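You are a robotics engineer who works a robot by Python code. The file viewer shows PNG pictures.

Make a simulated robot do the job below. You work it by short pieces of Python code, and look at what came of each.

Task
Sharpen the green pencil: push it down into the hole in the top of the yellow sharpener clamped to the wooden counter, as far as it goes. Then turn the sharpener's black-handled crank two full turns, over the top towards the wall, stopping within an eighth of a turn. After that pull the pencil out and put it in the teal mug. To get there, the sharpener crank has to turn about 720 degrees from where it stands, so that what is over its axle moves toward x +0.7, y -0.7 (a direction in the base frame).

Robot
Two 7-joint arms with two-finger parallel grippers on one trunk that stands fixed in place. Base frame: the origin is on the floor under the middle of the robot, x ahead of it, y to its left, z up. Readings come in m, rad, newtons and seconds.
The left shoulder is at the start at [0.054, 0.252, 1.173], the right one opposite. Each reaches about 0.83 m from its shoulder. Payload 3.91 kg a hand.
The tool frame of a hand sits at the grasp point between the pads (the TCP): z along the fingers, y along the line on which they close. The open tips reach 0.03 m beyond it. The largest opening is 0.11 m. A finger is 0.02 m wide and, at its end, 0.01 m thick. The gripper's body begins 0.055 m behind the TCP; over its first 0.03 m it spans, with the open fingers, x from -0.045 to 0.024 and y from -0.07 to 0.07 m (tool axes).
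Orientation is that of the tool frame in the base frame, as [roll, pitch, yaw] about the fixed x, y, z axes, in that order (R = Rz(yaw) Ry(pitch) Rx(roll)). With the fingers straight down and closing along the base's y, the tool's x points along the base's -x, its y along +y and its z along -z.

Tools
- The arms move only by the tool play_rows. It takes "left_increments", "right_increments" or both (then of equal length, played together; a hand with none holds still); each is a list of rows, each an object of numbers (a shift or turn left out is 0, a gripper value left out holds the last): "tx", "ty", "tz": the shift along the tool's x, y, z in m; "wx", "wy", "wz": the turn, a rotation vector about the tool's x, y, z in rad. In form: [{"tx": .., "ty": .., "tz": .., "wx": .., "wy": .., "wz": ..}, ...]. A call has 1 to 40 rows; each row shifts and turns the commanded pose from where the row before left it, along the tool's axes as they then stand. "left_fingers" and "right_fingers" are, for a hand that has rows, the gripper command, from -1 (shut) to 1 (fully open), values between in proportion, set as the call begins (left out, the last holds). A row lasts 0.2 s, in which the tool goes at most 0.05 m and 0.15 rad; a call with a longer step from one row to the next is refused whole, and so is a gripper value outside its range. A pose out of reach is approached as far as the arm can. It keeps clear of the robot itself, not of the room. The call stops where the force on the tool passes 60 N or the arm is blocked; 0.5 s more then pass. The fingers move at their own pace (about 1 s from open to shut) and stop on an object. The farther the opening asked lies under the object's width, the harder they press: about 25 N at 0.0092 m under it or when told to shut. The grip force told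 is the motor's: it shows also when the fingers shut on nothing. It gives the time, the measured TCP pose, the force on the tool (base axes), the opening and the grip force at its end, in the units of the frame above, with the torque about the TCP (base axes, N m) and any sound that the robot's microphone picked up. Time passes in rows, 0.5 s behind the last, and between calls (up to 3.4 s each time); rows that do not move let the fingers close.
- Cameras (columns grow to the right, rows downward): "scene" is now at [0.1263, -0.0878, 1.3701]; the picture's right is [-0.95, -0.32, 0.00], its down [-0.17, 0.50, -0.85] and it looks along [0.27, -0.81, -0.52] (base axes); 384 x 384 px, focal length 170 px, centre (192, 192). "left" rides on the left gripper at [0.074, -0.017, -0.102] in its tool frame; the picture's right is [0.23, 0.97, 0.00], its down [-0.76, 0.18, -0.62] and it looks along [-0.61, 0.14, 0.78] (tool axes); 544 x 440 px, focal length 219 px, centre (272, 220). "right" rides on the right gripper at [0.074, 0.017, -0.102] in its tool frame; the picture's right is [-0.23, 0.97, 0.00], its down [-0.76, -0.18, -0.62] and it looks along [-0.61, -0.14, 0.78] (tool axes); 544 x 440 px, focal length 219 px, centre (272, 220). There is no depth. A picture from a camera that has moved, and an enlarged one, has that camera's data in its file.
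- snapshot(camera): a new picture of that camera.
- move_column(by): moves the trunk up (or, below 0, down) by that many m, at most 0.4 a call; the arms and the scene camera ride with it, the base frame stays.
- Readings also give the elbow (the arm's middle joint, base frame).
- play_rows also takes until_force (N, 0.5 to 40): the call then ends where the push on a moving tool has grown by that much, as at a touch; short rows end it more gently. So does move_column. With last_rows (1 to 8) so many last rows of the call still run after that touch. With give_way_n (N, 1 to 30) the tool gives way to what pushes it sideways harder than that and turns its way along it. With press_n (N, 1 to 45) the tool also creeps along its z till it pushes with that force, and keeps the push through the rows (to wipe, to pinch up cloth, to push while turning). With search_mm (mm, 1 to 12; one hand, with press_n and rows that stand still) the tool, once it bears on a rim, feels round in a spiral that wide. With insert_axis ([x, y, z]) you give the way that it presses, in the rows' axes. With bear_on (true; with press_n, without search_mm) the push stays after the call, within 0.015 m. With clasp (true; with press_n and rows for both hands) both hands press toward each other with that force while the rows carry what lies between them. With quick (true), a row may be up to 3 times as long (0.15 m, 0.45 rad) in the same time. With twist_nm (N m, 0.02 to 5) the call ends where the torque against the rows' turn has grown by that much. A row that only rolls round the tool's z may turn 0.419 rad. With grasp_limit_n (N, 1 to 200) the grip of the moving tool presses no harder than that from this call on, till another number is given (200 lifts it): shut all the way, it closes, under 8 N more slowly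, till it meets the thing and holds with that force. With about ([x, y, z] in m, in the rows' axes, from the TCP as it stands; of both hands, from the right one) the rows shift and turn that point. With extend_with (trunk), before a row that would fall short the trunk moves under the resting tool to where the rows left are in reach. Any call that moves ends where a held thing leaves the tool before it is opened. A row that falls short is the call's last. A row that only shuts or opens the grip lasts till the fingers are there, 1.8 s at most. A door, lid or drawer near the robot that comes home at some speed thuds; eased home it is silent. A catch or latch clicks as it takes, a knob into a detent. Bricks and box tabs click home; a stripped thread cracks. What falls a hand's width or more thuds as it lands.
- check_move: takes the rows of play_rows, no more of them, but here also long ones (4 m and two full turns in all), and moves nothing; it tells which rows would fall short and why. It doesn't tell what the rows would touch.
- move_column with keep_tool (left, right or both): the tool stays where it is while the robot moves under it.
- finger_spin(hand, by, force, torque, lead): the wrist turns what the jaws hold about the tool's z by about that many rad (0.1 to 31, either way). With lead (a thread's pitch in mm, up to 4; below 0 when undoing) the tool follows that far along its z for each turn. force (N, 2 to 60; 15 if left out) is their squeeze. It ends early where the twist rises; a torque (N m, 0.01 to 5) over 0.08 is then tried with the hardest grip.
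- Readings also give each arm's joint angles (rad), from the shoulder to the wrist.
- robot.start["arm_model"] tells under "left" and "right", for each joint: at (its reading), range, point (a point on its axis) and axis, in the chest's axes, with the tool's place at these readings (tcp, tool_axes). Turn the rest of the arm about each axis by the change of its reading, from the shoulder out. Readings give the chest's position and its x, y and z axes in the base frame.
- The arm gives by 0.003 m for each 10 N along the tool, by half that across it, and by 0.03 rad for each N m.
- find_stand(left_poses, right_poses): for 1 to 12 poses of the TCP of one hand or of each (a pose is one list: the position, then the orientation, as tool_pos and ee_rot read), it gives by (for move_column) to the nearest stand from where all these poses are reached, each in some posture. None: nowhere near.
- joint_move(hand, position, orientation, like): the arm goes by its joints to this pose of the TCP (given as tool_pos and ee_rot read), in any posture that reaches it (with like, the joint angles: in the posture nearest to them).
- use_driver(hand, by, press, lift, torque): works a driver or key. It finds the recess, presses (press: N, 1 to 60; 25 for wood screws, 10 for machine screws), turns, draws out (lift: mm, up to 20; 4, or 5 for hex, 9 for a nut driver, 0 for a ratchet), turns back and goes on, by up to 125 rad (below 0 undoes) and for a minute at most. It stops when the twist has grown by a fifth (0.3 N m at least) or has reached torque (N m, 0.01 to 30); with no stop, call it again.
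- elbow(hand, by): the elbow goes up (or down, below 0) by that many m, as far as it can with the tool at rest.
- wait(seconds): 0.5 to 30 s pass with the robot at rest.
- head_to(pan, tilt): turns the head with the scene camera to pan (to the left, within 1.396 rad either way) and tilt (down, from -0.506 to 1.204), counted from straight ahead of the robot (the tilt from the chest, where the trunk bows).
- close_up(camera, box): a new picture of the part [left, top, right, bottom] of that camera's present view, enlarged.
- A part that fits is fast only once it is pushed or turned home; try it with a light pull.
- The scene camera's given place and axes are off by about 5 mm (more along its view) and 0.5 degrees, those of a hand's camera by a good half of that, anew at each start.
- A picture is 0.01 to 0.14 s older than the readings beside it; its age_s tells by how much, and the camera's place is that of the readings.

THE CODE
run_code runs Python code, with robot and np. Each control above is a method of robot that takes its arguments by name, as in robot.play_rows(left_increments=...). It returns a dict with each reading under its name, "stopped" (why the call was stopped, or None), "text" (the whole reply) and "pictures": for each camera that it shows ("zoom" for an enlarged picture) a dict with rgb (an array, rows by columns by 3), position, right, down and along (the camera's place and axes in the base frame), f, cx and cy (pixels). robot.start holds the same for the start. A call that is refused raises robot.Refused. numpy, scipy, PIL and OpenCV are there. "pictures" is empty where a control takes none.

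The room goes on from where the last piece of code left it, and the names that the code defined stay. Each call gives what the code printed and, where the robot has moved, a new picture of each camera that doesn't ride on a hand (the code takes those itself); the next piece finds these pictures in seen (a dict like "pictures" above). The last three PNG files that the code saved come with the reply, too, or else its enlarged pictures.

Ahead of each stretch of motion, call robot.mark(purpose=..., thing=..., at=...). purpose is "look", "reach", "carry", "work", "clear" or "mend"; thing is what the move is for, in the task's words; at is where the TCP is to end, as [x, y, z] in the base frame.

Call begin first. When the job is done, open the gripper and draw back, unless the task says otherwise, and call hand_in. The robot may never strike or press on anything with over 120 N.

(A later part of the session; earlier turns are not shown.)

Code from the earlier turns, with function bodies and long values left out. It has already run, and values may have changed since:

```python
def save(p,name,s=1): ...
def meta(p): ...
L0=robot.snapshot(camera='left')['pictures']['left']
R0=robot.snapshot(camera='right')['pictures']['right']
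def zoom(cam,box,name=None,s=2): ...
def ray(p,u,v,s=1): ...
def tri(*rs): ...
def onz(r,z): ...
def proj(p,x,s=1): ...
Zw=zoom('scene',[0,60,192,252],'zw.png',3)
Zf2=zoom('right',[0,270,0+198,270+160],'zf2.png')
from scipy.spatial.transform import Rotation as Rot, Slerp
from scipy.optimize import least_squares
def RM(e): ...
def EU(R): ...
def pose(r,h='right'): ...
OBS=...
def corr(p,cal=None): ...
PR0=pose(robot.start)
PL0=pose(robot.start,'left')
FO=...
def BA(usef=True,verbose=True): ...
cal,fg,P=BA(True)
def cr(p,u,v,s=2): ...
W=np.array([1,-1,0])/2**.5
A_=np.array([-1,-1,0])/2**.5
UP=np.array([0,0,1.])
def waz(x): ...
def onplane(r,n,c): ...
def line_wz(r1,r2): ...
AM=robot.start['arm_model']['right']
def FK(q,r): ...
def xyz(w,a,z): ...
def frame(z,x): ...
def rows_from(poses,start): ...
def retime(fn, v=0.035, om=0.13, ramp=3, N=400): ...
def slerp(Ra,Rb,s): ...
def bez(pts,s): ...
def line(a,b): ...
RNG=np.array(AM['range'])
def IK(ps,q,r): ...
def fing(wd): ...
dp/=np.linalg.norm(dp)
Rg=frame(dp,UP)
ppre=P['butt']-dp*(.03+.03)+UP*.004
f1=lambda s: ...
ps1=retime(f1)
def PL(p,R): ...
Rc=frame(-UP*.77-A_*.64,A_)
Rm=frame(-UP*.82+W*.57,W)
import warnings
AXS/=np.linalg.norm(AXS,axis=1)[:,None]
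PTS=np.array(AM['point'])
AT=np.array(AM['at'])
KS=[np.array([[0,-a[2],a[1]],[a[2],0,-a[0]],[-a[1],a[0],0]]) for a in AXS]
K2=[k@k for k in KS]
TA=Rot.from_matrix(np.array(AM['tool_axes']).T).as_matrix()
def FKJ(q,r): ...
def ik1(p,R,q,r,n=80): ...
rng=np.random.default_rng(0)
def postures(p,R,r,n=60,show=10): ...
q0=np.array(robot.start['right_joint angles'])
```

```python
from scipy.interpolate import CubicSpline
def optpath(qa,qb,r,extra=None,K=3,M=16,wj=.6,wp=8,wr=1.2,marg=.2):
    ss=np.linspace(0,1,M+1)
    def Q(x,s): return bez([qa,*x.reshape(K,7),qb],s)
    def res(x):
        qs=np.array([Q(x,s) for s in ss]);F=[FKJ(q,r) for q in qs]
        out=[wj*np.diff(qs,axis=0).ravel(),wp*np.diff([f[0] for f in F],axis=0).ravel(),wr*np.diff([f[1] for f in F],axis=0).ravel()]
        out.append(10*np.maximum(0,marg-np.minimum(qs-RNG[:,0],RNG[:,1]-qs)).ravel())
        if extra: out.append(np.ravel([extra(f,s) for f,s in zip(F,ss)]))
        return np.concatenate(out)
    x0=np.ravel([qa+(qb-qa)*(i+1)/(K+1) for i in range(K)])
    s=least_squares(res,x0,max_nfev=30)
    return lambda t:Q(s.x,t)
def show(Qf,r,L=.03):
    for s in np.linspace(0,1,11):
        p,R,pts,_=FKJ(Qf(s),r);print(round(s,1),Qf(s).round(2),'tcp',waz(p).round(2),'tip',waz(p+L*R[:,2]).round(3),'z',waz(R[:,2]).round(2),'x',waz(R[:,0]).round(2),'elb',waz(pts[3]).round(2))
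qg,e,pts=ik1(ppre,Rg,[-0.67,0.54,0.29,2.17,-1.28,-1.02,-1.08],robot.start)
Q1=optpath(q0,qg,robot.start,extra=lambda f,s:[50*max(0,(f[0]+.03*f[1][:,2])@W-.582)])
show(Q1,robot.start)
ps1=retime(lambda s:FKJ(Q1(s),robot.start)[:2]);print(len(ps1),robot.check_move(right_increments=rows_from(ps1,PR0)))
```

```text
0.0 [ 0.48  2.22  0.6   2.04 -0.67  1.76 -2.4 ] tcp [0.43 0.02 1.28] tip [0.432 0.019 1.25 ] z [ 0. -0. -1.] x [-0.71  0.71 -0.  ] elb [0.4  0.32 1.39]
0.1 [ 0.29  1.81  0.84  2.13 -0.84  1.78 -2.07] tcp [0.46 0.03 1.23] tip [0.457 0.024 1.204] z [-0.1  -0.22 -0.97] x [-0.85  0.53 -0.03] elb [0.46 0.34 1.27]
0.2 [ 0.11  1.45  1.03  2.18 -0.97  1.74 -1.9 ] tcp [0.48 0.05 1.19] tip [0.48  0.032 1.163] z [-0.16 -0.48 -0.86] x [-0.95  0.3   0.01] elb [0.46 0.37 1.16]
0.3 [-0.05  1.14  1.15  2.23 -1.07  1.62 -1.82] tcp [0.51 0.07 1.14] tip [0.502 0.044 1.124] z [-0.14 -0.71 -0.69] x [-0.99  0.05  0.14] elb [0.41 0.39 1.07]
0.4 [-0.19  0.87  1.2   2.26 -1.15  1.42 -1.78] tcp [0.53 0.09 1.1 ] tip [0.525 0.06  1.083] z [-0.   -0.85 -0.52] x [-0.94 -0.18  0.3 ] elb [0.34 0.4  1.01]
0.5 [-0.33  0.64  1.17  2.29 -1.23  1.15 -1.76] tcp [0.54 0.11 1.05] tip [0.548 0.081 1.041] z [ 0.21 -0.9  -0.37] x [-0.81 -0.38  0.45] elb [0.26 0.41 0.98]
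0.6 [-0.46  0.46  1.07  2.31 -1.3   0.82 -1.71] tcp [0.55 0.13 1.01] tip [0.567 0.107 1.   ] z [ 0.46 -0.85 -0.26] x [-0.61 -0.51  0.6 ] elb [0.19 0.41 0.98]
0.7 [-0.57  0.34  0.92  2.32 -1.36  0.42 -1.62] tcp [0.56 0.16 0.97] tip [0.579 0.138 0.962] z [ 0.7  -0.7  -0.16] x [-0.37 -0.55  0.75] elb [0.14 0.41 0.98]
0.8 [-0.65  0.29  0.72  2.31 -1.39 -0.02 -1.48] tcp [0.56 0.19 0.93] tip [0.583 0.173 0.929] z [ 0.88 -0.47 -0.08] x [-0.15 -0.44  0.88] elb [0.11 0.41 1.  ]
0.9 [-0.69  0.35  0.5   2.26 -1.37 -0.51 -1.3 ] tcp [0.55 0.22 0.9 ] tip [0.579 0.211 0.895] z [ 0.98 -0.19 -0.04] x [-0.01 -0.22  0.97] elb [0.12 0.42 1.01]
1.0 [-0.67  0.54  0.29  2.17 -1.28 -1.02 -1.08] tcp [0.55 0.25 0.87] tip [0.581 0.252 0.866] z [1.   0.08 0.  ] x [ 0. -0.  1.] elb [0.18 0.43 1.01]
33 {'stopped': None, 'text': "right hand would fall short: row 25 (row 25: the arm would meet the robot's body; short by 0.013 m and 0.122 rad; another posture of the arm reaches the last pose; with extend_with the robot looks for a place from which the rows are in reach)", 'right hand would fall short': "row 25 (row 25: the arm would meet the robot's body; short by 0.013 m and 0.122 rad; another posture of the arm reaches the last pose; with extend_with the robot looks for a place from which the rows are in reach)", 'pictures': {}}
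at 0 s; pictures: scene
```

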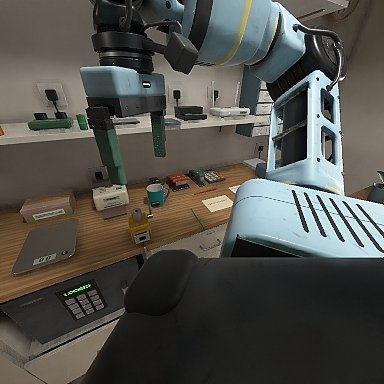

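```python
Rgd=frame(dp,-UP)
qgd,e,pts=ik1(ppre,Rgd,[-0.67,0.54,0.29,2.17,1.86,1.02,-1.08],robot.start);print(qgd,e)
for wj in(.3,.6):
    Q1d=optpath(q0,qgd,robot.start,extra=lambda f,s:[50*max(0,(f[0]+.03*f[1][:,2])@W-.582)],wj=wj)
    show(Q1d,robot.start)
    ps=retime(lambda s:FKJ(Q1d(s),robot.start)[:2]);print(len(ps),robot.check_move(right_increments=rows_from(ps,PR0))['text'])
f1=lambda s:(bez([PR0[0],xyz(.55,.14,1.15),ppre+UP*.10,ppre],s),slerp(PR0[1],Rgd,s))
ps=retime(f1);print(len(ps),robot.check_move(right_increments=rows_from(ps,PR0))['text'])
q=q0
for p,R in ps:
    q,e,pts=ik1(p,R,q,robot.start);print(q.round(2),round(e,3),waz(pts[3]).round(2))
```

```text
[-0.6712  0.5371  0.2905  2.173   1.8572  1.0224 -1.0773] 3.5654241030639273e-06
0.0 [ 0.48  2.22  0.6   2.04 -0.67  1.76 -2.4 ] tcp [0.43 0.02 1.28] tip [0.432 0.019 1.25 ] z [ 0. -0. -1.] x [-0.71  0.71 -0.  ] elb [0.4  0.32 1.39]
0.1 [ 0.49  2.02  0.42  2.03 -0.42  1.77 -2.37] tcp [0.42 0.04 1.24] tip [0.407 0.036 1.218] z [-0.47 -0.06 -0.88] x [-0.67  0.67  0.31] elb [0.43 0.34 1.33]
0.2 [ 0.44  1.71  0.32  2.02 -0.22  1.79 -2.24] tcp [0.42 0.05 1.22] tip [0.39  0.046 1.202] z [-0.84 -0.15 -0.52] x [-0.47  0.68  0.57] elb [0.47 0.35 1.23]
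0.3 [ 0.37  1.35  0.27  2.02 -0.05  1.81 -2.06] tcp [0.42 0.06 1.19] tip [0.388 0.06  1.193] z [-0.99 -0.15 -0.02] x [-0.12  0.71  0.7 ] elb [0.47 0.35 1.11]
0.4 [ 0.27  1.    0.24  2.01  0.13  1.81 -1.85] tcp [0.43 0.08 1.16] tip [0.401 0.081 1.177] z [-0.88 -0.06  0.47] x [0.29 0.72 0.63] elb [0.42 0.34 1.  ]
0.5 [ 0.15  0.7   0.22  2.02  0.32  1.79 -1.64] tcp [0.44 0.11 1.13] tip [0.423 0.108 1.15 ] z [-0.57  0.08  0.82] x [0.63 0.68 0.38] elb [0.35 0.32 0.92]
0.6 [ 0.02  0.49  0.19  2.03  0.54  1.74 -1.46] tcp [0.46 0.13 1.08] tip [0.452 0.139 1.11 ] z [-0.17  0.21  0.96] x [0.82 0.58 0.02] elb [0.27 0.31 0.89]
0.7 [-0.12  0.38  0.16  2.05  0.8   1.65 -1.31] tcp [0.48 0.16 1.03] tip [0.486 0.17  1.059] z [0.25 0.3  0.92] x [ 0.83  0.43 -0.36] elb [0.22 0.32 0.89]
0.8 [-0.28  0.37  0.15  2.08  1.1   1.5  -1.2 ] tcp [0.51 0.19 0.97] tip [0.524 0.202 0.997] z [0.62 0.3  0.73] x [ 0.68  0.27 -0.69] elb [0.18 0.35 0.91]
0.9 [-0.46  0.43  0.18  2.12  1.46  1.3  -1.13] tcp [0.53 0.22 0.92] tip [0.559 0.23  0.927] z [0.89 0.23 0.4 ] x [ 0.38  0.12 -0.92] elb [0.17 0.39 0.96]
1.0 [-0.67  0.54  0.29  2.17  1.86  1.02 -1.08] tcp [0.55 0.25 0.87] tip [0.581 0.252 0.866] z [1.   0.08 0.  ] x [-0. -0. -1.] elb [0.18 0.43 1.01]
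40 every row is in reach
0.0 [ 0.48  2.22  0.6   2.04 -0.67  1.76 -2.4 ] tcp [0.43 0.02 1.28] tip [0.432 0.019 1.25 ] z [ 0. -0. -1.] x [-0.71  0.71 -0.  ] elb [0.4  0.32 1.39]
0.1 [ 0.44  2.    0.48  2.03 -0.43  1.78 -2.32] tcp [0.42 0.04 1.24] tip [0.407 0.033 1.218] z [-0.47 -0.07 -0.88] x [-0.68  0.66  0.32] elb [0.44 0.34 1.32]
0.2 [ 0.38  1.7   0.4   2.01 -0.23  1.79 -2.2 ] tcp [0.42 0.05 1.22] tip [0.392 0.045 1.202] z [-0.84 -0.15 -0.52] x [-0.48  0.65  0.59] elb [0.47 0.35 1.23]
0.3 [ 0.29  1.37  0.32  2.01 -0.04  1.81 -2.05] tcp [0.42 0.07 1.19] tip [0.392 0.06  1.192] z [-0.99 -0.16 -0.01] x [-0.12  0.68  0.73] elb [0.46 0.36 1.11]
0.4 [ 0.2   1.07  0.26  2.    0.15  1.81 -1.88] tcp [0.43 0.08 1.16] tip [0.405 0.082 1.178] z [-0.87 -0.1   0.48] x [0.29 0.69 0.66] elb [0.42 0.35 1.02]
0.5 [ 0.08  0.81  0.2   2.01  0.37  1.8  -1.71] tcp [0.45 0.11 1.13] tip [0.429 0.109 1.153] z [-0.56  0.03  0.83] x [0.63 0.66 0.4 ] elb [0.36 0.34 0.95]
0.6 [-0.04  0.62  0.15  2.03  0.6   1.76 -1.54] tcp [0.46 0.13 1.09] tip [0.46  0.139 1.115] z [-0.14  0.15  0.98] x [0.82 0.57 0.03] elb [0.29 0.34 0.92]
0.7 [-0.18  0.51  0.12  2.06  0.87  1.68 -1.39] tcp [0.49 0.16 1.04] tip [0.494 0.17  1.065] z [0.28 0.24 0.93] x [ 0.83  0.44 -0.36] elb [0.24 0.35 0.92]
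0.8 [-0.33  0.47  0.11  2.1   1.16  1.54 -1.26] tcp [0.51 0.19 0.98] tip [0.529 0.201 1.002] z [0.64 0.26 0.72] x [ 0.66  0.28 -0.69] elb [0.2  0.37 0.93]
0.9 [-0.49  0.49  0.16  2.14  1.5   1.33 -1.15] tcp [0.53 0.22 0.92] tip [0.56  0.23  0.931] z [0.9  0.21 0.39] x [ 0.37  0.14 -0.92] elb [0.18 0.4  0.97]
1.0 [-0.67  0.54  0.29  2.17  1.86  1.02 -1.08] tcp [0.55 0.25 0.87] tip [0.581 0.252 0.866] z [1.   0.08 0.  ] x [-0. -0. -1.] elb [0.18 0.43 1.01]
40 every row is in reach
19 right hand would fall short: row 8, 9, 10, 11, 12, 13, 14, 15, 16, 17, 18, 19 (row 8: joint 4 at its end (1 is at the shoulder); short by 0.033 m and 0.105 rad; another posture of the arm reaches the last pose; with extend_with the robot looks for a place from which the rows are in reach)
[ 0.5   2.2   0.59  2.06 -0.7   1.75 -2.39] 0.0 [0.4  0.32 1.38]
[ 0.54  2.15  0.56  2.1  -0.76  1.75 -2.37] 0.0 [0.41 0.33 1.37]
[ 0.6   2.07  0.51  2.17 -0.87  1.75 -2.33] 0.0 [0.41 0.35 1.35]
[ 0.71  1.93  0.42  2.26 -1.01  1.8  -2.28] 0.0 [0.42 0.37 1.3 ]
[ 0.88  1.73  0.31  2.35 -1.18  1.92 -2.22] 0.0 [0.45 0.37 1.24]
[ 0.15  1.49  1.11  2.43 -1.35  2.01 -2.2 ] 0.029 [0.46 0.37 1.17]
[-0.32  1.35  1.52  2.51 -1.51  2.01 -2.29] 0.004 [0.43 0.39 1.14]
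[-0.34  1.19  1.49  2.51 -1.69  1.96 -2.38] 0.032 [0.4  0.41 1.1 ]
[-0.38  1.01  1.44  2.51 -1.89  1.86 -2.48] 0.061 [0.35 0.42 1.06]
[-0.42  0.8   1.37  2.51 -2.11  1.71 -2.58] 0.088 [0.29 0.43 1.03]
[-0.46  0.59  1.26  2.51 -2.33  1.51 -2.67] 0.107 [0.23 0.42 1.  ]
[-0.47  0.4   1.13  2.51 -2.54  1.29 -2.75] 0.107 [0.17 0.4  0.97]
[-0.45  0.23  1.    2.51 -2.73  1.05 -2.81] 0.081 [0.12 0.37 0.95]
[-0.4   0.08  0.91  2.51 -2.86  0.82 -2.86] 0.034 [0.09 0.33 0.93]
[-0.3  -0.1   0.89  2.47 -2.86  0.59 -3.  ] 0.008 [0.07 0.28 0.91]
[-0.25 -0.19  0.87  2.36 -2.86  0.36 -3.  ] 0.03 [0.06 0.24 0.9 ]
[-0.21 -0.25  0.87  2.27 -2.86  0.19 -3.  ] 0.042 [0.05 0.22 0.89]
[-0.17 -0.27  0.87  2.2  -2.86  0.08 -3.  ] 0.048 [0.05 0.21 0.89]
[-0.16 -0.29  0.87  2.17 -2.86  0.03 -3.  ] 0.05 [0.06 0.2  0.89]
at 0 s; pictures: scene
```

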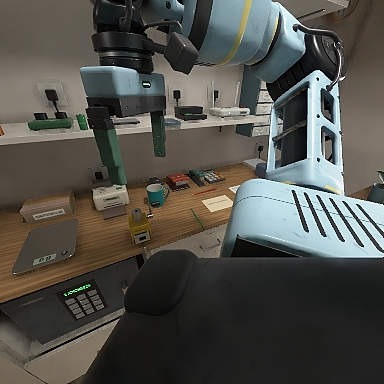

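```python
th=np.radians(35)
def grasp_pose(butt,dp,L=.0175,xe=.004):
    R=frame(dp*np.cos(th)-UP*np.sin(th),UP)
    return butt+dp*L-R@np.array([xe,0,.03]),R
pg,Rg=grasp_pose(P['butt'],dp);ppre=pg-Rg[:,2]*.045
print(waz(pg),waz(ppre));postures(ppre,Rg,robot.start,100,14)
# in-hand pencil
dT=Rg.T@dp;tipT=Rg.T@(P['tip']-pg);print(dT,tipT)
def Rvert(h): # pencil down, wrist displaced toward h
    return frame(-UP*np.cos(th)-h*np.sin(th),h)
for ang in(0,45):
    h=A_*np.cos(np.radians(ang))-W*np.sin(np.radians(ang));Rh=Rvert(h);print(ang,Rh@dT)
    postures(P['hole']+UP*.02-Rh@tipT,Rh,robot.start)
```

```text
[0.6012 0.2534 0.876 ] [0.5645 0.2503 0.9018]
[ 0.36 -0.21  1.26  2.47  0.32 -1.34  2.82] elb [0.18 0.11 0.84] marg 0.05
[ 0.19 -0.15  1.14  2.47  0.32 -1.28  3.  ] elb [0.16 0.17 0.84] marg 0.0
[-0.04 -0.03  1.01  2.47  0.3  -1.2  -3.  ] elb [0.14 0.24 0.87] marg 0.0
[-0.04 -0.03  1.01  2.47  0.3  -1.2  -3.  ] elb [0.14 0.24 0.87] marg 0.0
[-0.08 -0.    0.98  2.47  0.29 -1.18 -2.95] elb [0.13 0.26 0.87] marg 0.05
[ 2.38  2.57 -2.37  2.46  0.04 -1.02 -1.92] elb [0.19 0.45 1.05] marg 0.0
[-1.15  0.86  0.84  2.47 -0.12 -1.03 -1.42] elb [0.26 0.47 1.15] marg 0.0
[ 1.84  2.21 -2.24  2.47 -0.16 -1.05 -1.27] elb [0.29 0.47 1.18] marg 0.05
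[ 1.26  2.04 -1.89  2.47 -0.25 -1.13 -0.86] elb [0.36 0.43 1.25] marg 0.05
[ 0.93  2.01 -1.66  2.47 -0.28 -1.17 -0.7 ] elb [0.4  0.4  1.27] marg 0.05
[ 0.71  2.   -1.51  2.47 -0.3  -1.19 -0.6 ] elb [0.42 0.39 1.28] marg 0.05
[-0.38  2.28 -0.85  2.47 -0.31 -1.4   0.06] elb [0.51 0.22 1.3 ] marg 0.05
[ 0.51 -0.25  1.36  2.47 -2.83  1.39 -0.48] elb [0.21 0.07 0.85] marg 0.03
[-0.53  2.37 -0.8   2.47  2.85  1.44 -2.94] elb [0.53 0.18 1.29] marg 0.01
[ 0.3   2.04 -1.22  2.47  2.83  1.25  2.74] elb [0.45 0.34 1.3 ] marg 0.03
[ 0.5736 -0.      0.8192] [ 0.0928 -0.      0.157 ]
0 [ 0.  0. -1.]
[ 1.34  1.08  0.    1.55  1.53 -2.01 -0.5 ] elb [0.53 0.25 1.11] marg 0.0
[ 1.34  1.1  -0.02  1.55  1.55 -1.99 -0.5 ] elb [0.53 0.25 1.11] marg 0.02
[ 1.72  1.4  -0.75  1.55  1.88 -1.65 -0.55] elb [0.5  0.31 1.18] marg 0.36
[-0.49  1.69  1.33  1.55  2.01 -1.51 -0.61] elb [0.49 0.33 1.21] marg 0.5
[ 0.32  1.87  0.28  1.55  2.27 -1.3  -0.74] elb [0.47 0.34 1.28] marg 0.59
[ 1.62  1.38 -0.6   1.55 -1.3   1.68  2.6 ] elb [0.5  0.31 1.17] marg 0.33
[-1.13  1.71  2.06  1.55 -1.21  1.59  2.57] elb [0.5  0.32 1.19] marg 0.02
[ 2.42 -0.02  1.55  1.55  1.61  2.01  0.94] elb [ 0.44 -0.06  1.32] marg 0.0
[ 0.37  2.21 -0.15  1.55 -0.39  1.08  2.08] elb [0.43 0.31 1.37] marg 0.36
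[ 0.22  2.57 -0.46  1.55  0.23  1.05  1.62] elb [0.41 0.22 1.44] marg 0.0
45 [-0. -0. -1.]
[ 1.23  1.05  0.08  1.9   1.15 -2.01  0.27] elb [0.52 0.25 1.08] marg 0.0
[ 1.22  1.09  0.05  1.9   1.19 -1.96  0.29] elb [0.52 0.26 1.09] marg 0.04
[ 1.32  1.38 -0.28  1.9   1.41 -1.67  0.38] elb [0.5  0.32 1.15] marg 0.34
[-1.15  1.64  2.09  1.9   1.51 -1.52  0.39] elb [0.49 0.34 1.19] marg 0.0
[-0.41  1.64  1.31  1.9   1.54 -1.46  0.4 ] elb [0.48 0.34 1.2 ] marg 0.55
[ 2.06 -0.2   1.13  1.9  -1.15 -2.01 -1.49] elb [ 0.42 -0.12  1.22] marg 0.0
[ 0.58  2.19 -0.14  1.9   2.03 -0.84  0.25] elb [0.41 0.34 1.37] marg 0.37
[ 1.23  1.24 -0.07  1.9  -1.84  1.82 -2.8 ] elb [0.51 0.29 1.12] marg 0.19
[ 1.74  1.48 -0.78  1.9  -1.65  1.54 -2.75] elb [0.49 0.34 1.18] marg 0.25
[ 0.    1.65  0.87  1.9  -1.57  1.42 -2.75] elb [0.48 0.35 1.21] marg 0.26
[ 2.64 -0.28  1.73  1.9   1.57  1.42  1.53] elb [ 0.36 -0.09  1.37] marg 0.12
[ 2.97 -0.17  2.08  1.9   1.31  1.05  1.58] elb [ 0.33 -0.02  1.44] marg 0.0
[ 0.44  2.57 -0.36  1.9  -0.48  0.54  2.94] elb [0.36 0.26 1.45] marg 0.0
at 0 s; pictures: none, as the robot has not moved
```

```python
ppre=pg+UP*.035-dp*.003
def sim(ps,q,r,step=2,L=None):
    for i,(p,R) in enumerate(ps):
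        q,e,pts=ik1(p,R,q,r)
        if i%step==0 or i==len(ps)-1: print(q.round(2),round(e,3),'elb',waz(pts[3]).round(2),'tip',waz(p+R@(np.array([0,0,.03]) if L is None else L)).round(3),'z',waz(R[:,2]).round(2),'x',waz(R[:,0]).round(2))
    return q
f1=lambda s:(bez([PR0[0],xyz(.55,.12,1.2),ppre+UP*.14,ppre],s),slerp(PR0[1],Rg,s))
psA=retime(f1);print(len(psA),robot.check_move(right_increments=rows_from(psA,PR0))['text']);sim(psA,q0,robot.start)
cands=[]
for like in([-0.8,.5,.75,2.4,0,-1.0,-1.9],[1.2,2.04,-1.85,2.4,-.25,-1.13,-.86]):
    qg,e,pts=ik1(ppre,Rg,like,robot.start)
    Q1=optpath(q0,qg,robot.start,extra=lambda f,s:[50*max(0,(f[0]+.03*f[1][:,2])@W-.625)],marg=.12)
    ps=retime(lambda s:FKJ(Q1(s),robot.start)[:2]);cands.append(ps);print(qg,len(ps),robot.check_move(right_increments=rows_from(ps,PR0))['text']);sim(ps,q0,robot.start,3)
```

```text
22 right hand would fall short: row 7, 8, 9, 10, 11, 12, 13, 14, 15, 16, 17, 18, 19, 20, 21 (row 7: joint 6, 7 at its end (1 is at the shoulder); short by 0.014 m and 0.07 rad; another posture of the arm reaches the last pose; with extend_with the robot looks for a place from which the rows are in reach)
[ 0.48  2.21  0.6   2.04 -0.69  1.77 -2.43] 0.0 elb [0.4  0.32 1.39] tip [0.437 0.022 1.247] z [ 0.01  0.01 -1.  ] x [-0.69  0.73  0.01]
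[ 0.46  2.15  0.58  2.07 -0.79  1.84 -2.58] 0.0 elb [0.42 0.32 1.37] tip [0.46  0.045 1.23 ] z [ 0.04  0.08 -1.  ] x [-0.58  0.81  0.05]
[ 0.47  2.02  0.53  2.13 -0.99  1.96 -2.82] 0.0 elb [0.43 0.34 1.33] tip [0.493 0.082 1.2  ] z [ 0.11  0.18 -0.98] x [-0.4   0.91  0.13]
[ 0.57  1.89  0.38  2.21 -1.21  2.01 -3.  ] 0.026 elb [0.44 0.36 1.29] tip [0.523 0.118 1.167] z [ 0.2   0.26 -0.94] x [-0.2   0.95  0.22]
[ 0.93  1.81 -0.06  2.31 -1.45  2.01 -3.  ] 0.115 elb [0.44 0.38 1.25] tip [0.549 0.153 1.131] z [ 0.3   0.32 -0.9 ] x [-0.01  0.94  0.33]
[ 0.88  2.26 -0.43  2.41 -1.57  1.46 -3.  ] 0.194 elb [0.35 0.38 1.36] tip [0.572 0.184 1.093] z [ 0.41  0.34 -0.84] x [0.17 0.88 0.44]
[ 0.42  2.57 -0.63  2.48 -1.75  0.74 -3.  ] 0.199 elb [0.37 0.27 1.44] tip [0.59  0.211 1.053] z [ 0.52  0.33 -0.79] x [0.33 0.77 0.55]
[ 0.22  2.57 -0.81  2.51 -2.55  0.64 -3.  ] 0.09 elb [0.41 0.23 1.43] tip [0.604 0.233 1.011] z [ 0.62  0.3  -0.72] x [0.46 0.61 0.65]
[ 0.13  2.55 -0.91  2.51 -2.86  0.88 -3.  ] 0.049 elb [0.43 0.22 1.42] tip [0.615 0.248 0.969] z [ 0.71  0.23 -0.66] x [0.54 0.42 0.73]
[-0.07  2.39 -0.93  2.51 -2.86  1.16 -3.  ] 0.149 elb [0.47 0.23 1.37] tip [0.621 0.255 0.926] z [ 0.78  0.15 -0.61] x [0.58 0.21 0.79]
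[-0.34  2.4  -0.86  2.49 -2.86  1.32 -3.  ] 0.189 elb [0.51 0.19 1.33] tip [0.623 0.256 0.899] z [ 0.81  0.08 -0.58] x [0.57 0.08 0.82]
[-0.76  2.57 -0.82  2.49 -2.86  1.47 -2.6 ] 0.208 elb [0.54 0.1  1.26] tip [0.623 0.255 0.894] z [ 0.82  0.07 -0.57] x [0.57 0.05 0.82]
[-0.7465  0.672   0.8286  2.3921  0.1294 -1.0235 -1.9225] 34 every row is in reach
[ 0.49  2.2   0.59  2.05 -0.67  1.75 -2.37] 0.0 elb [0.4  0.32 1.38] tip [0.434 0.02  1.245] z [-0.01 -0.02 -1.  ] x [-0.72  0.69 -0.  ]
[ 0.6   1.96  0.45  2.1  -0.74  1.67 -2.21] 0.0 elb [0.43 0.36 1.31] tip [0.453 0.025 1.211] z [-0.12 -0.21 -0.97] x [-0.84  0.54 -0.01]
[ 0.87  1.37  0.36  2.14 -0.95  1.87 -1.81] 0.0 elb [0.48 0.34 1.13] tip [0.475 0.029 1.173] z [-0.23 -0.47 -0.85] x [-0.94  0.34  0.07]
[ 0.65  0.97  0.74  2.16 -1.1   1.98 -1.6 ] 0.0 elb [0.46 0.3  1.01] tip [0.497 0.038 1.138] z [-0.24 -0.69 -0.68] x [-0.97  0.12  0.22]
[ 0.51  0.71  0.99  2.18 -1.24  1.96 -1.52] 0.0 elb [0.41 0.28 0.94] tip [0.521 0.056 1.103] z [-0.12 -0.85 -0.51] x [-0.92 -0.1   0.39]
[ 0.42  0.49  1.17  2.21 -1.39  1.89 -1.47] 0.0 elb [0.36 0.26 0.89] tip [0.547 0.081 1.07 ] z [ 0.1  -0.93 -0.36] x [-0.78 -0.3   0.55]
[ 0.38  0.3   1.29  2.25 -1.56  1.78 -1.39] 0.0 elb [0.3  0.23 0.86] tip [0.571 0.109 1.038] z [ 0.36 -0.89 -0.27] x [-0.57 -0.44  0.7 ]
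[ 0.38  0.13  1.37  2.3  -1.75  1.65 -1.27] 0.0 elb [0.26 0.19 0.85] tip [0.591 0.14  1.007] z [ 0.6  -0.76 -0.23] x [-0.29 -0.48  0.83]
[ 0.41 -0.02  1.42  2.34 -1.98  1.53 -1.12] 0.0 elb [0.24 0.15 0.84] tip [0.607 0.175 0.972] z [ 0.79 -0.56 -0.26] x [-0.   -0.42  0.91]
[ 0.48 -0.13  1.44  2.38 -2.29  1.44 -0.92] 0.0 elb [0.23 0.11 0.84] tip [0.616 0.21  0.936] z [ 0.88 -0.31 -0.35] x [ 0.27 -0.27  0.92]
[ 0.59 -0.18  1.42  2.4  -2.68  1.42 -0.7 ] 0.0 elb [0.24 0.07 0.85] tip [0.621 0.242 0.903] z [ 0.87 -0.05 -0.49] x [ 0.49 -0.07  0.87]
[ 0.48 -0.13  1.27  2.39 -2.86  1.4  -0.37] 0.007 elb [0.23 0.11 0.84] tip [0.623 0.255 0.894] z [ 0.82  0.07 -0.57] x [0.57 0.05 0.82]
[ 1.2169  2.0406 -1.762   2.3919 -0.1542 -1.0353 -0.8995] 34 every row is in reach
[ 0.49  2.21  0.59  2.05 -0.67  1.75 -2.37] 0.0 elb [0.4  0.32 1.39] tip [0.434 0.02  1.247] z [-0.01 -0.01 -1.  ] x [-0.73  0.69 -0.  ]
[ 0.58  2.09  0.45  2.1  -0.73  1.69 -2.14] 0.0 elb [0.41 0.34 1.35] tip [0.451 0.028 1.22 ] z [-0.05 -0.11 -0.99] x [-0.88  0.47 -0.01]
[ 0.83  1.83  0.21  2.17 -0.88  1.68 -1.79] 0.0 elb [0.43 0.38 1.27] tip [0.475 0.042 1.182] z [-0.06 -0.26 -0.96] x [-0.99  0.14  0.03]
[ 1.48  1.9  -0.56  2.23 -0.96  1.49 -1.63] 0.0 elb [0.39 0.42 1.24] tip [0.499 0.059 1.145] z [-0.02 -0.4  -0.92] x [-0.98 -0.19  0.11]
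[ 1.56  2.12 -0.87  2.29 -0.98  1.16 -1.54] 0.0 elb [0.33 0.44 1.25] tip [0.524 0.078 1.109] z [ 0.08 -0.52 -0.85] x [-0.85 -0.49  0.22]
[ 1.58  2.26 -1.12  2.33 -1.04  0.86 -1.38] 0.0 elb [0.29 0.46 1.26] tip [0.549 0.1   1.075] z [ 0.21 -0.59 -0.78] x [-0.62 -0.7   0.36]
[ 1.53  2.34 -1.31  2.36 -1.14  0.55 -1.14] 0.0 elb [0.27 0.46 1.27] tip [0.573 0.125 1.041] z [ 0.38 -0.6  -0.7 ] x [-0.33 -0.8   0.5 ]
[ 1.2   2.39 -1.4   2.38 -1.4   0.05 -0.65] 0.0 elb [0.28 0.43 1.33] tip [0.595 0.153 1.006] z [ 0.54 -0.54 -0.64] x [-0.03 -0.77  0.63]
[ 0.71  2.36 -1.36  2.39 -0.97 -0.52 -0.7 ] 0.0 elb [0.36 0.36 1.38] tip [0.612 0.184 0.971] z [ 0.68 -0.43 -0.6 ] x [ 0.25 -0.63  0.73]
[ 0.65  2.23 -1.39  2.39 -0.65 -0.75 -0.7 ] 0.0 elb [0.39 0.37 1.35] tip [0.622 0.215 0.937] z [ 0.77 -0.25 -0.58] x [ 0.46 -0.4   0.79]
[ 0.66  2.1  -1.4   2.39 -0.36 -0.97 -0.65] 0.0 elb [0.41 0.38 1.31] tip [0.625 0.243 0.906] z [ 0.82 -0.04 -0.57] x [ 0.57 -0.1   0.82]
[ 0.67  2.04 -1.4   2.39 -0.22 -1.08 -0.61] 0.0 elb [0.42 0.38 1.29] tip [0.623 0.255 0.894] z [ 0.82  0.07 -0.57] x [0.57 0.05 0.82]
at 0 s; pictures: scene
```

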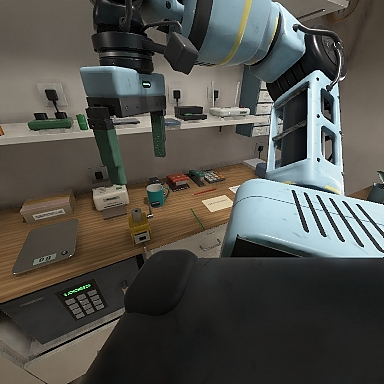

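```python
ps1=retime(lambda s:FKJ(Q1(s),robot.start)[:2],om=.145,ramp=2);ps1[-1]=(ppre,Rg);rw=rows_from(ps1,PR0);print(len(rw))
for sg in(1,-1): print(sg,robot.check_move(right_increments=rw+[dict(wz=sg*.6)]*7)['text'])
Rh=Rvert(A_);ph=P['hole']+UP*.02-Rh@tipT
more=[(pg,Rg),(pg+UP*.04+W*.01,Rg),(xyz(.66,.2,1.1),slerp(Rg,Rh,.5)),(ph,Rh),(ph-UP*.08,Rh),(xyz(.737,.1,.96),Rh),(xyz(.687,.1,.91),Rh),(xyz(.637,.1,.96),Rh),(xyz(.687,.1,1.01),Rh)]
print(Rot.from_matrix(Rg.T@Rh).magnitude())
print(robot.check_move(right_increments=rows_from(ps1+more,PR0))['text'])
```

```text
30
1 every row is in reach
-1 right hand would fall short: row 37 (row 37: joint 5, 7 at its end (1 is at the shoulder); short by 0.003 m and 0.559 rad; another posture of the arm reaches the last pose; with extend_with the robot looks for a place from which the rows are in reach)
2.046527844209644
every row is in reach
at 0 s; pictures: scene
```

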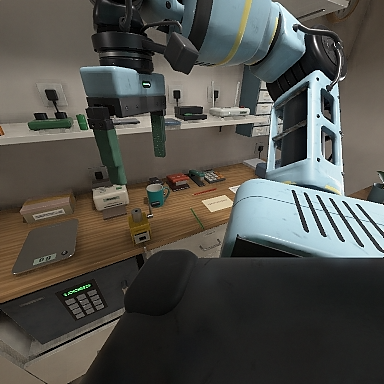

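```python
CMD=PR0;LAST=robot.start
def brief(r):
    p,R=pose(r)
    print('stop:',r['stopped'],'t',r['time_s'],'tcp',waz(p),'err mm',(waz(p-CMD[0])*1000).round(1),'rot err',waz(Rot.from_matrix(R@CMD[1].T).as_rotvec()),'F',waz(np.array(r['right_contact_force'])).round(1),'T',waz(np.array(r['right_wrist_torque'])).round(2),'w',r['right_grip_width'],r['right_grasp_force'],'q',r['right_joint angles'],'elb',waz(np.array(r['right_elbow'])).round(2))
    ex={k:v for k,v in r.items() if k not in robot.start and k not in('pictures','text')}
    if ex: print(ex)
def play(ps,**kw):
    global CMD,LAST
    r=robot.play_rows(right_increments=rows_from(ps,CMD),**kw);CMD=ps[-1];LAST=r;brief(r);return r
def zoom(cam,box,name=None,s=2):
    p=robot.close_up(camera=cam,box=[int(b) for b in box])['pictures']['zoom'];p['cam']=cam
    if name: save(p,name,s)
    return p
def snap(cam,name=None,s=2):
    p=robot.snapshot(camera=cam)['pictures'][cam];p['cam']=cam
    if name: save(p,name,s)
    return p
robot.mark(purpose='reach',thing='green pencil',at=pg.tolist())
r=play(ps1,right_fingers=fing(.03));print(r['text'])
R1=snap('right','r1.png');PR1=pose(r)
```

```text
stop: None t 6.6 tcp [0.5987 0.2521 0.9111] err mm [ 0.5 -1.   0.1] rot err [ 0.0037  0.0014 -0.0031] F [0.1 0.1 1. ] T [ 0.01 -0.03 -0.02] w 0.0301 0.0 q [0.829, 2.03, -1.501, 2.391, -0.204, -1.066, -0.684] elb [0.4  0.4  1.28]
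{"right joints allow a turn about the tool's z of": [5.061, -3.316]}
time_s: 6.6
left_tool_pos: [0.3595, -0.0719, 1.249]
left_ee_rot: [-3.142, 0.0, -3.141]
left_contact_force: [0.4, 0.6, 0.5]
left_wrist_torque: [0.02, -0.01, 0.03]
left_grip_width: 0.1098
left_grasp_force: 0.0
left_joint angles: [2.548, 0.005, -1.395, 1.454, -1.007, 1.785, -1.578]
left_elbow: [0.3334, 0.2224, 1.3571]
right_tool_pos: [0.2451, -0.6016, 0.9111]
right_ee_rot: [-3.135, -0.961, -0.878]
right_contact_force: [0.0, -0.2, 1.0]
right_wrist_torque: [0.03, 0.01, -0.02]
right_grip_width: 0.0301
right_grasp_force: 0.0
right_joint angles: [0.829, 2.03, -1.501, 2.391, -0.204, -1.066, -0.684]
right_elbow: [0.0029, -0.5651, 1.2825]
right joints allow a turn about the tool's z of: [5.061, -3.316]
trunk travel left (down, up): [-0.433, 0.081]
chest position: [0.0353, -0.0005, 1.1808]
chest axes: [[0.92, 0.0, -0.3919], [0.0, 1.0, 0.0], [0.3919, 0.0, 0.92]]
head pan, tilt: [-1.243, 0.552]
at 7 s; pictures: scene, r1.png
```

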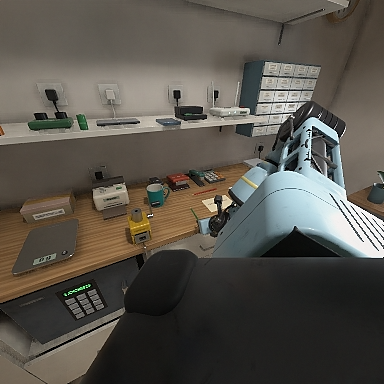

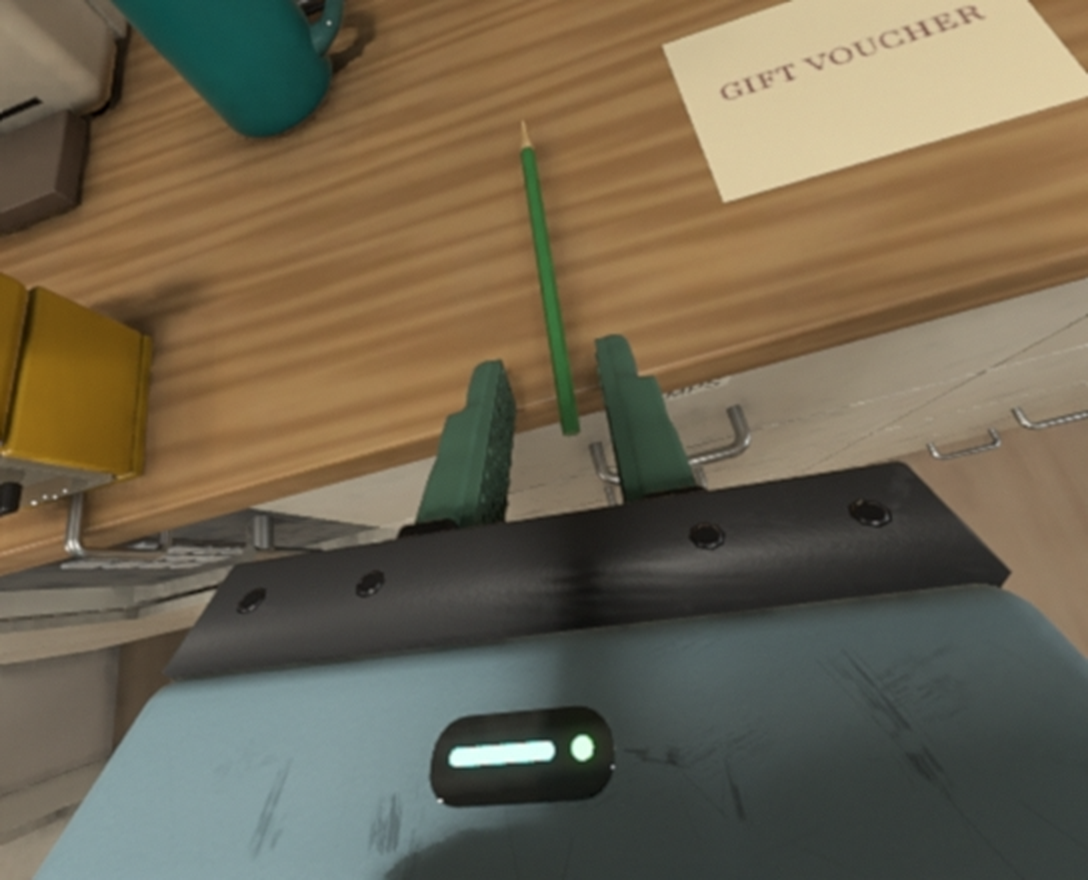

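```python
Za=zoom('right',[228,155,228+99,155+80],'za.png')
Zb=zoom('right',[245,10,245+124,10+100],'zb.png')
Zc=zoom('right',[0,155,0+124,155+100],'zc.png')
print(proj(corr(Za),P['butt'],2),proj(corr(Zb),P['tip'],2),proj(corr(Zb),P['c1'],2),proj(corr(Zb),P['c2'],2),proj(corr(Zc),P['b1'],2))
for sx in(1,-1):
  for y in(-1,1):print(proj(corr(Za),PR1[0]+PR1[1]@np.array([sx*fg[0],y*(.015+fg[1]),fg[2]]),2))
```

```text
[661.8769 660.2504] [153.1424 436.3147] [1039.3252  793.7483] [763.6   107.257] [649.5789 712.1931]
[270.3577 253.6047]
[778.5885 145.0186]
[352.5496 510.3804]
[824.5113 417.3864]
at 7 s; pictures: za.png, zb.png, zc.png
```

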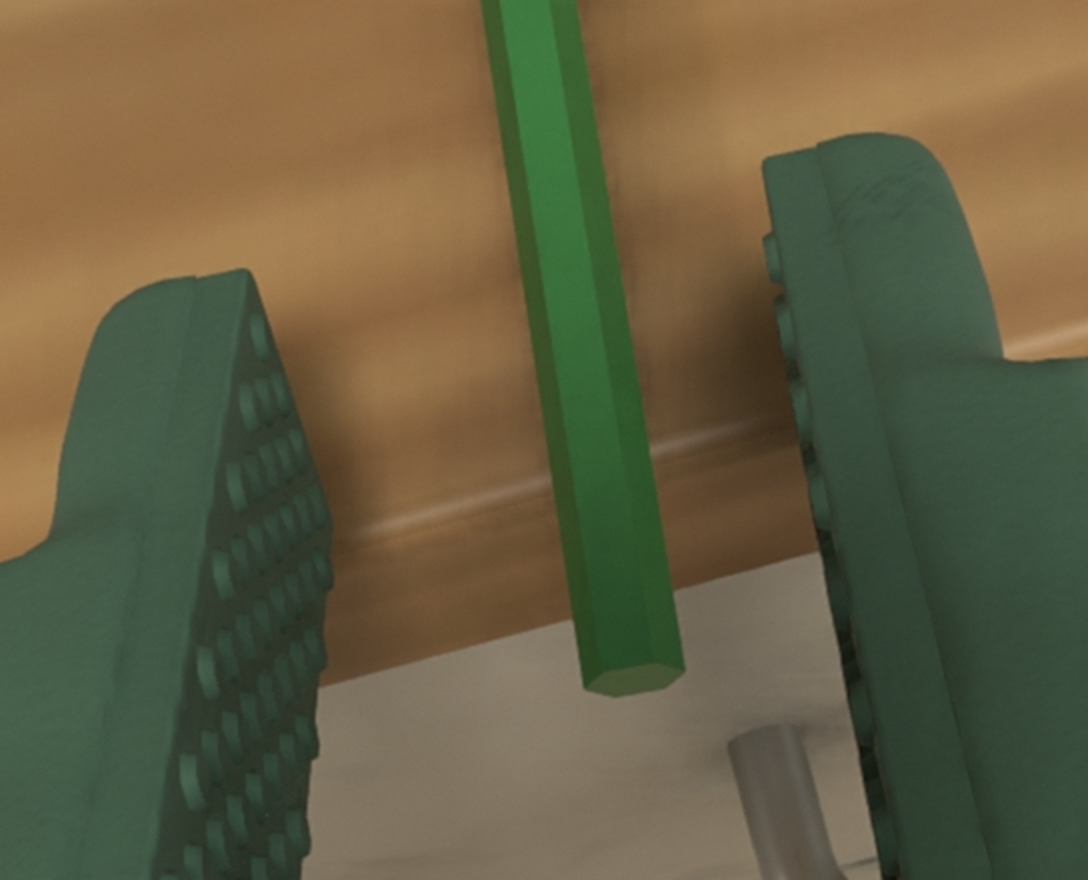

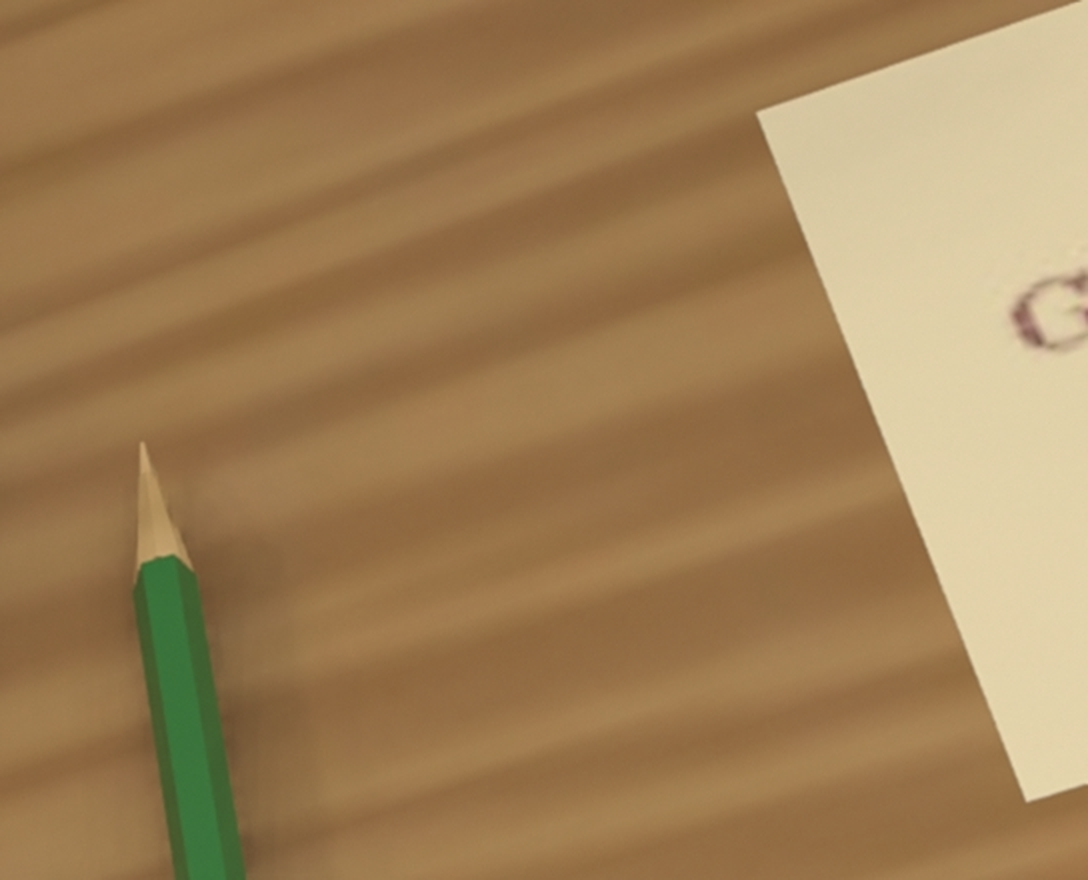

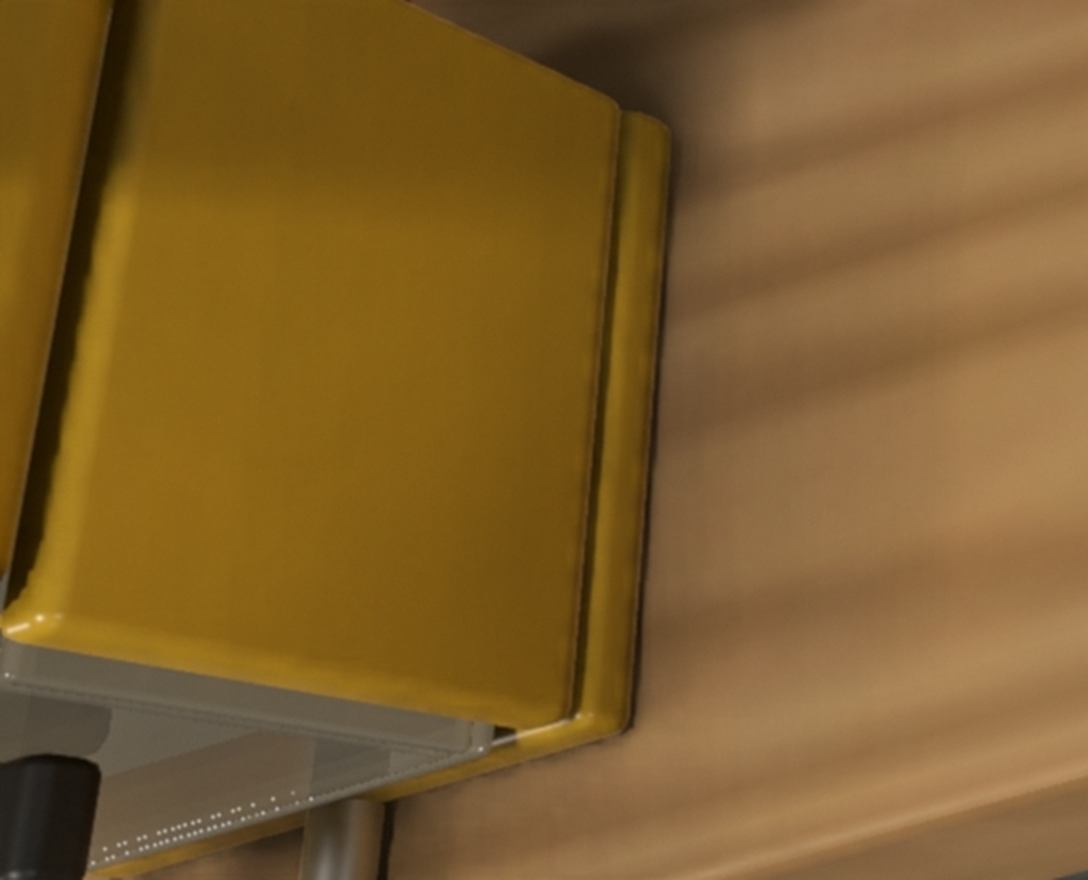

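```python
def camrel(p,PR): return PR[1].T@(p['position']-PR[0]),PR[1].T@np.column_stack([p['right'],p['down'],p['along']])
print(camrel(R0,PR0),camrel(R1,PR1),camrel(L0,PL0),sep='\n')
OBS['butt'].append((Za,634,680,2));OBS['tip'].append((Zb,142,441,2));OBS['c1'].append((Zb,1026,802,2));OBS['c2'].append((Zb,756,113,2));OBS['b1'].append((Zc,628,732,2))
cal,fg,P=BA(False)
FO+=[(Za,248,267,2,PR1,1,-.015),(Za,762,159,2,PR1,1,.015),(Za,333,525,2,PR1,-1,-.015)]
cal,fg,P=BA(True)
```

```text
(array([ 0.073 ,  0.0183, -0.1023]), array([[-0.2279, -0.7622, -0.606 ],
       [ 0.9737, -0.1767, -0.1439],
       [ 0.0026, -0.6228,  0.7824]]))
(array([ 0.0725,  0.0165, -0.1019]), array([[-0.2267, -0.7609, -0.6079],
       [ 0.974 , -0.1774, -0.1412],
       [-0.0004, -0.6241,  0.7815]]))
(array([ 0.074 , -0.0199, -0.1029]), array([[ 0.2265, -0.7608, -0.6081],
       [ 0.974 ,  0.1775,  0.1407],
       [ 0.0009, -0.6242,  0.7813]]))
cost 10.838119006719797 52 fg [ 0.01 -0.    0.03]
scene [-0.0012  0.001   0.0068  0.0076  0.0019 -0.007 ] [0.0017 0.0018 0.002  0.0021 0.0024 0.0024]
right [-0.002   0.     -0.0037  0.0017 -0.0016 -0.0004] [0.001  0.0009 0.0022 0.002  0.0016 0.0026]
left [ 0.0019  0.0004  0.0014 -0.0027  0.0003  0.0023] [0.0016 0.0014 0.002  0.0023 0.0018 0.0023]
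hole [ 0.4769 -0.4907  0.9876] [0.0019 0.0015 0.0029] [0.1, 0.1]
b1 [ 0.426  -0.4879  0.8619] [0.0011 0.0005 0.002 ] [0.4, 0.6, 0.1, 0.3]
b2 [ 0.4746 -0.4396  0.8614] [0.0014 0.0008 0.0022] [0.6, 0.7, 0.3]
tip [ 0.3616 -0.742   0.8648] [0.0014 0.0011 0.0021] [0.6, 0.3, 0.4]
butt [ 0.2506 -0.6098  0.8652] [0.0012 0.0008 0.0021] [0.1, 0.1, 0.2]
c1 [ 0.2479 -0.7356  0.8615] [0.0012 0.0012 0.0021] [0.2, 0.1, 0.2]
c2 [ 0.3199 -0.8131  0.8612] [0.0014 0.0016 0.0022] [0.3, 0.2, 0.2]
label [ 0.2588 -0.6486  0.7745] [0.0013 0.0024 0.0039] [0.2, 0.2]
kE [ 0.6372 -0.3212  0.5299] [0.003  0.0012 0.0053] [0.3, 0.1, 0.2]
kC [ 0.6918 -0.2677  0.5283] [0.0035 0.0011 0.0056] [0.4, 0.4, 0.2]
k1 [ 0.6898 -0.2672  0.6455] [0.0033 0.001  0.0047] [0.1, 0.3, 0.4]
kp [ 0.6229 -0.3449  0.4974] [0.003  0.0013 0.0055] [0.2, 0.2, 0.0]
d1 [ 0.7192 -0.2518  0.8803] [0.0033 0.001  0.0035] [0.2, 0.4, 0.3]
d2 [ 0.6942 -0.3114  0.8799] [0.0032 0.0011 0.0035] [0.2, 0.2]
d0 [ 0.7149 -0.2761  0.8803] [0.0032 0.001  0.0034] [0.0, 0.3, 0.3]
punch [ 0.4996 -0.8482  0.8615] [0.0017 0.002  0.0023] [0.1, 0.1]
mugmark [ 0.5064 -0.7369  0.9432] [0.0028 0.0039 0.004 ] [0.3, 0.3]
floor [ 1.0017  0.5458 -0.0041] [0.007  0.0061 0.0099] [0.2, 0.2]
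floor2 [ 1.0555  0.505  -0.0143] [0.014  0.0121 0.0229] [0.1, 0.1]
cost 32.12228406086926 74 fg [0.0097 0.0011 0.0295]
scene [-0.0011  0.001   0.0088  0.0063  0.0005 -0.0048] [0.0015 0.0016 0.0012 0.0018 0.0019 0.002 ]
right [-0.0037 -0.0006 -0.002  -0.0003  0.0005  0.0014] [0.0003 0.0007 0.0011 0.0016 0.0008 0.0018]
left [ 0.001   0.0012  0.002  -0.0043  0.0004  0.0046] [0.0003 0.0007 0.0011 0.0019 0.0012 0.0013]
hole [ 0.4779 -0.4914  0.9866] [0.0017 0.0014 0.0023] [0.2, 0.2]
b1 [ 0.4272 -0.4883  0.8609] [0.0008 0.0004 0.0011] [0.3, 0.6, 0.1, 0.3]
b2 [ 0.476  -0.4402  0.8603] [0.001  0.0008 0.0015] [0.7, 0.7, 0.4]
tip [ 0.3627 -0.7415  0.8636] [0.001  0.001  0.0014] [0.6, 0.3, 0.3]
butt [ 0.2521 -0.6094  0.8644] [0.0007 0.0007 0.0015] [0.3, 0.2, 0.4]
c1 [ 0.2493 -0.735   0.8604] [0.0007 0.001  0.0014] [0.3, 0.1, 0.2]
c2 [ 0.321  -0.8124  0.8599] [0.001  0.0015 0.0015] [0.4, 0.2, 0.2]
label [ 0.2604 -0.6485  0.7732] [0.0009 0.0024 0.0036] [0.3, 0.3]
kE [ 0.6393 -0.3211  0.5295] [0.0027 0.0011 0.0047] [0.2, 0.2, 0.3]
kC [ 0.694  -0.2677  0.528 ] [0.0031 0.001  0.0049] [0.3, 0.3, 0.1]
k1 [ 0.692  -0.2674  0.645 ] [0.0028 0.0009 0.0038] [0.1, 0.3, 0.4]
kp [ 0.625  -0.3447  0.4971] [0.0027 0.0012 0.0049] [0.2, 0.3, 0.2]
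d1 [ 0.7212 -0.2526  0.8797] [0.0024 0.0008 0.0024] [0.2, 0.3, 0.1]
d2 [ 0.6958 -0.3121  0.8793] [0.0027 0.0009 0.0027] [0.1, 0.1]
d0 [ 0.7168 -0.2768  0.8797] [0.0023 0.0008 0.0024] [0.0, 0.1, 0.1]
punch [ 0.5004 -0.8477  0.8604] [0.0015 0.0018 0.0017] [0.2, 0.2]
mugmark [ 0.5072 -0.737   0.942 ] [0.0027 0.0039 0.0036] [0.4, 0.4]
floor [ 1.0056  0.5469 -0.002 ] [0.0063 0.0055 0.0092] [0.3, 0.3]
floor2 [ 1.056   0.5029 -0.0063] [0.0124 0.0106 0.02  ] [0.1, 0.1]
at 7 s; pictures: none, as the robot has not moved
```

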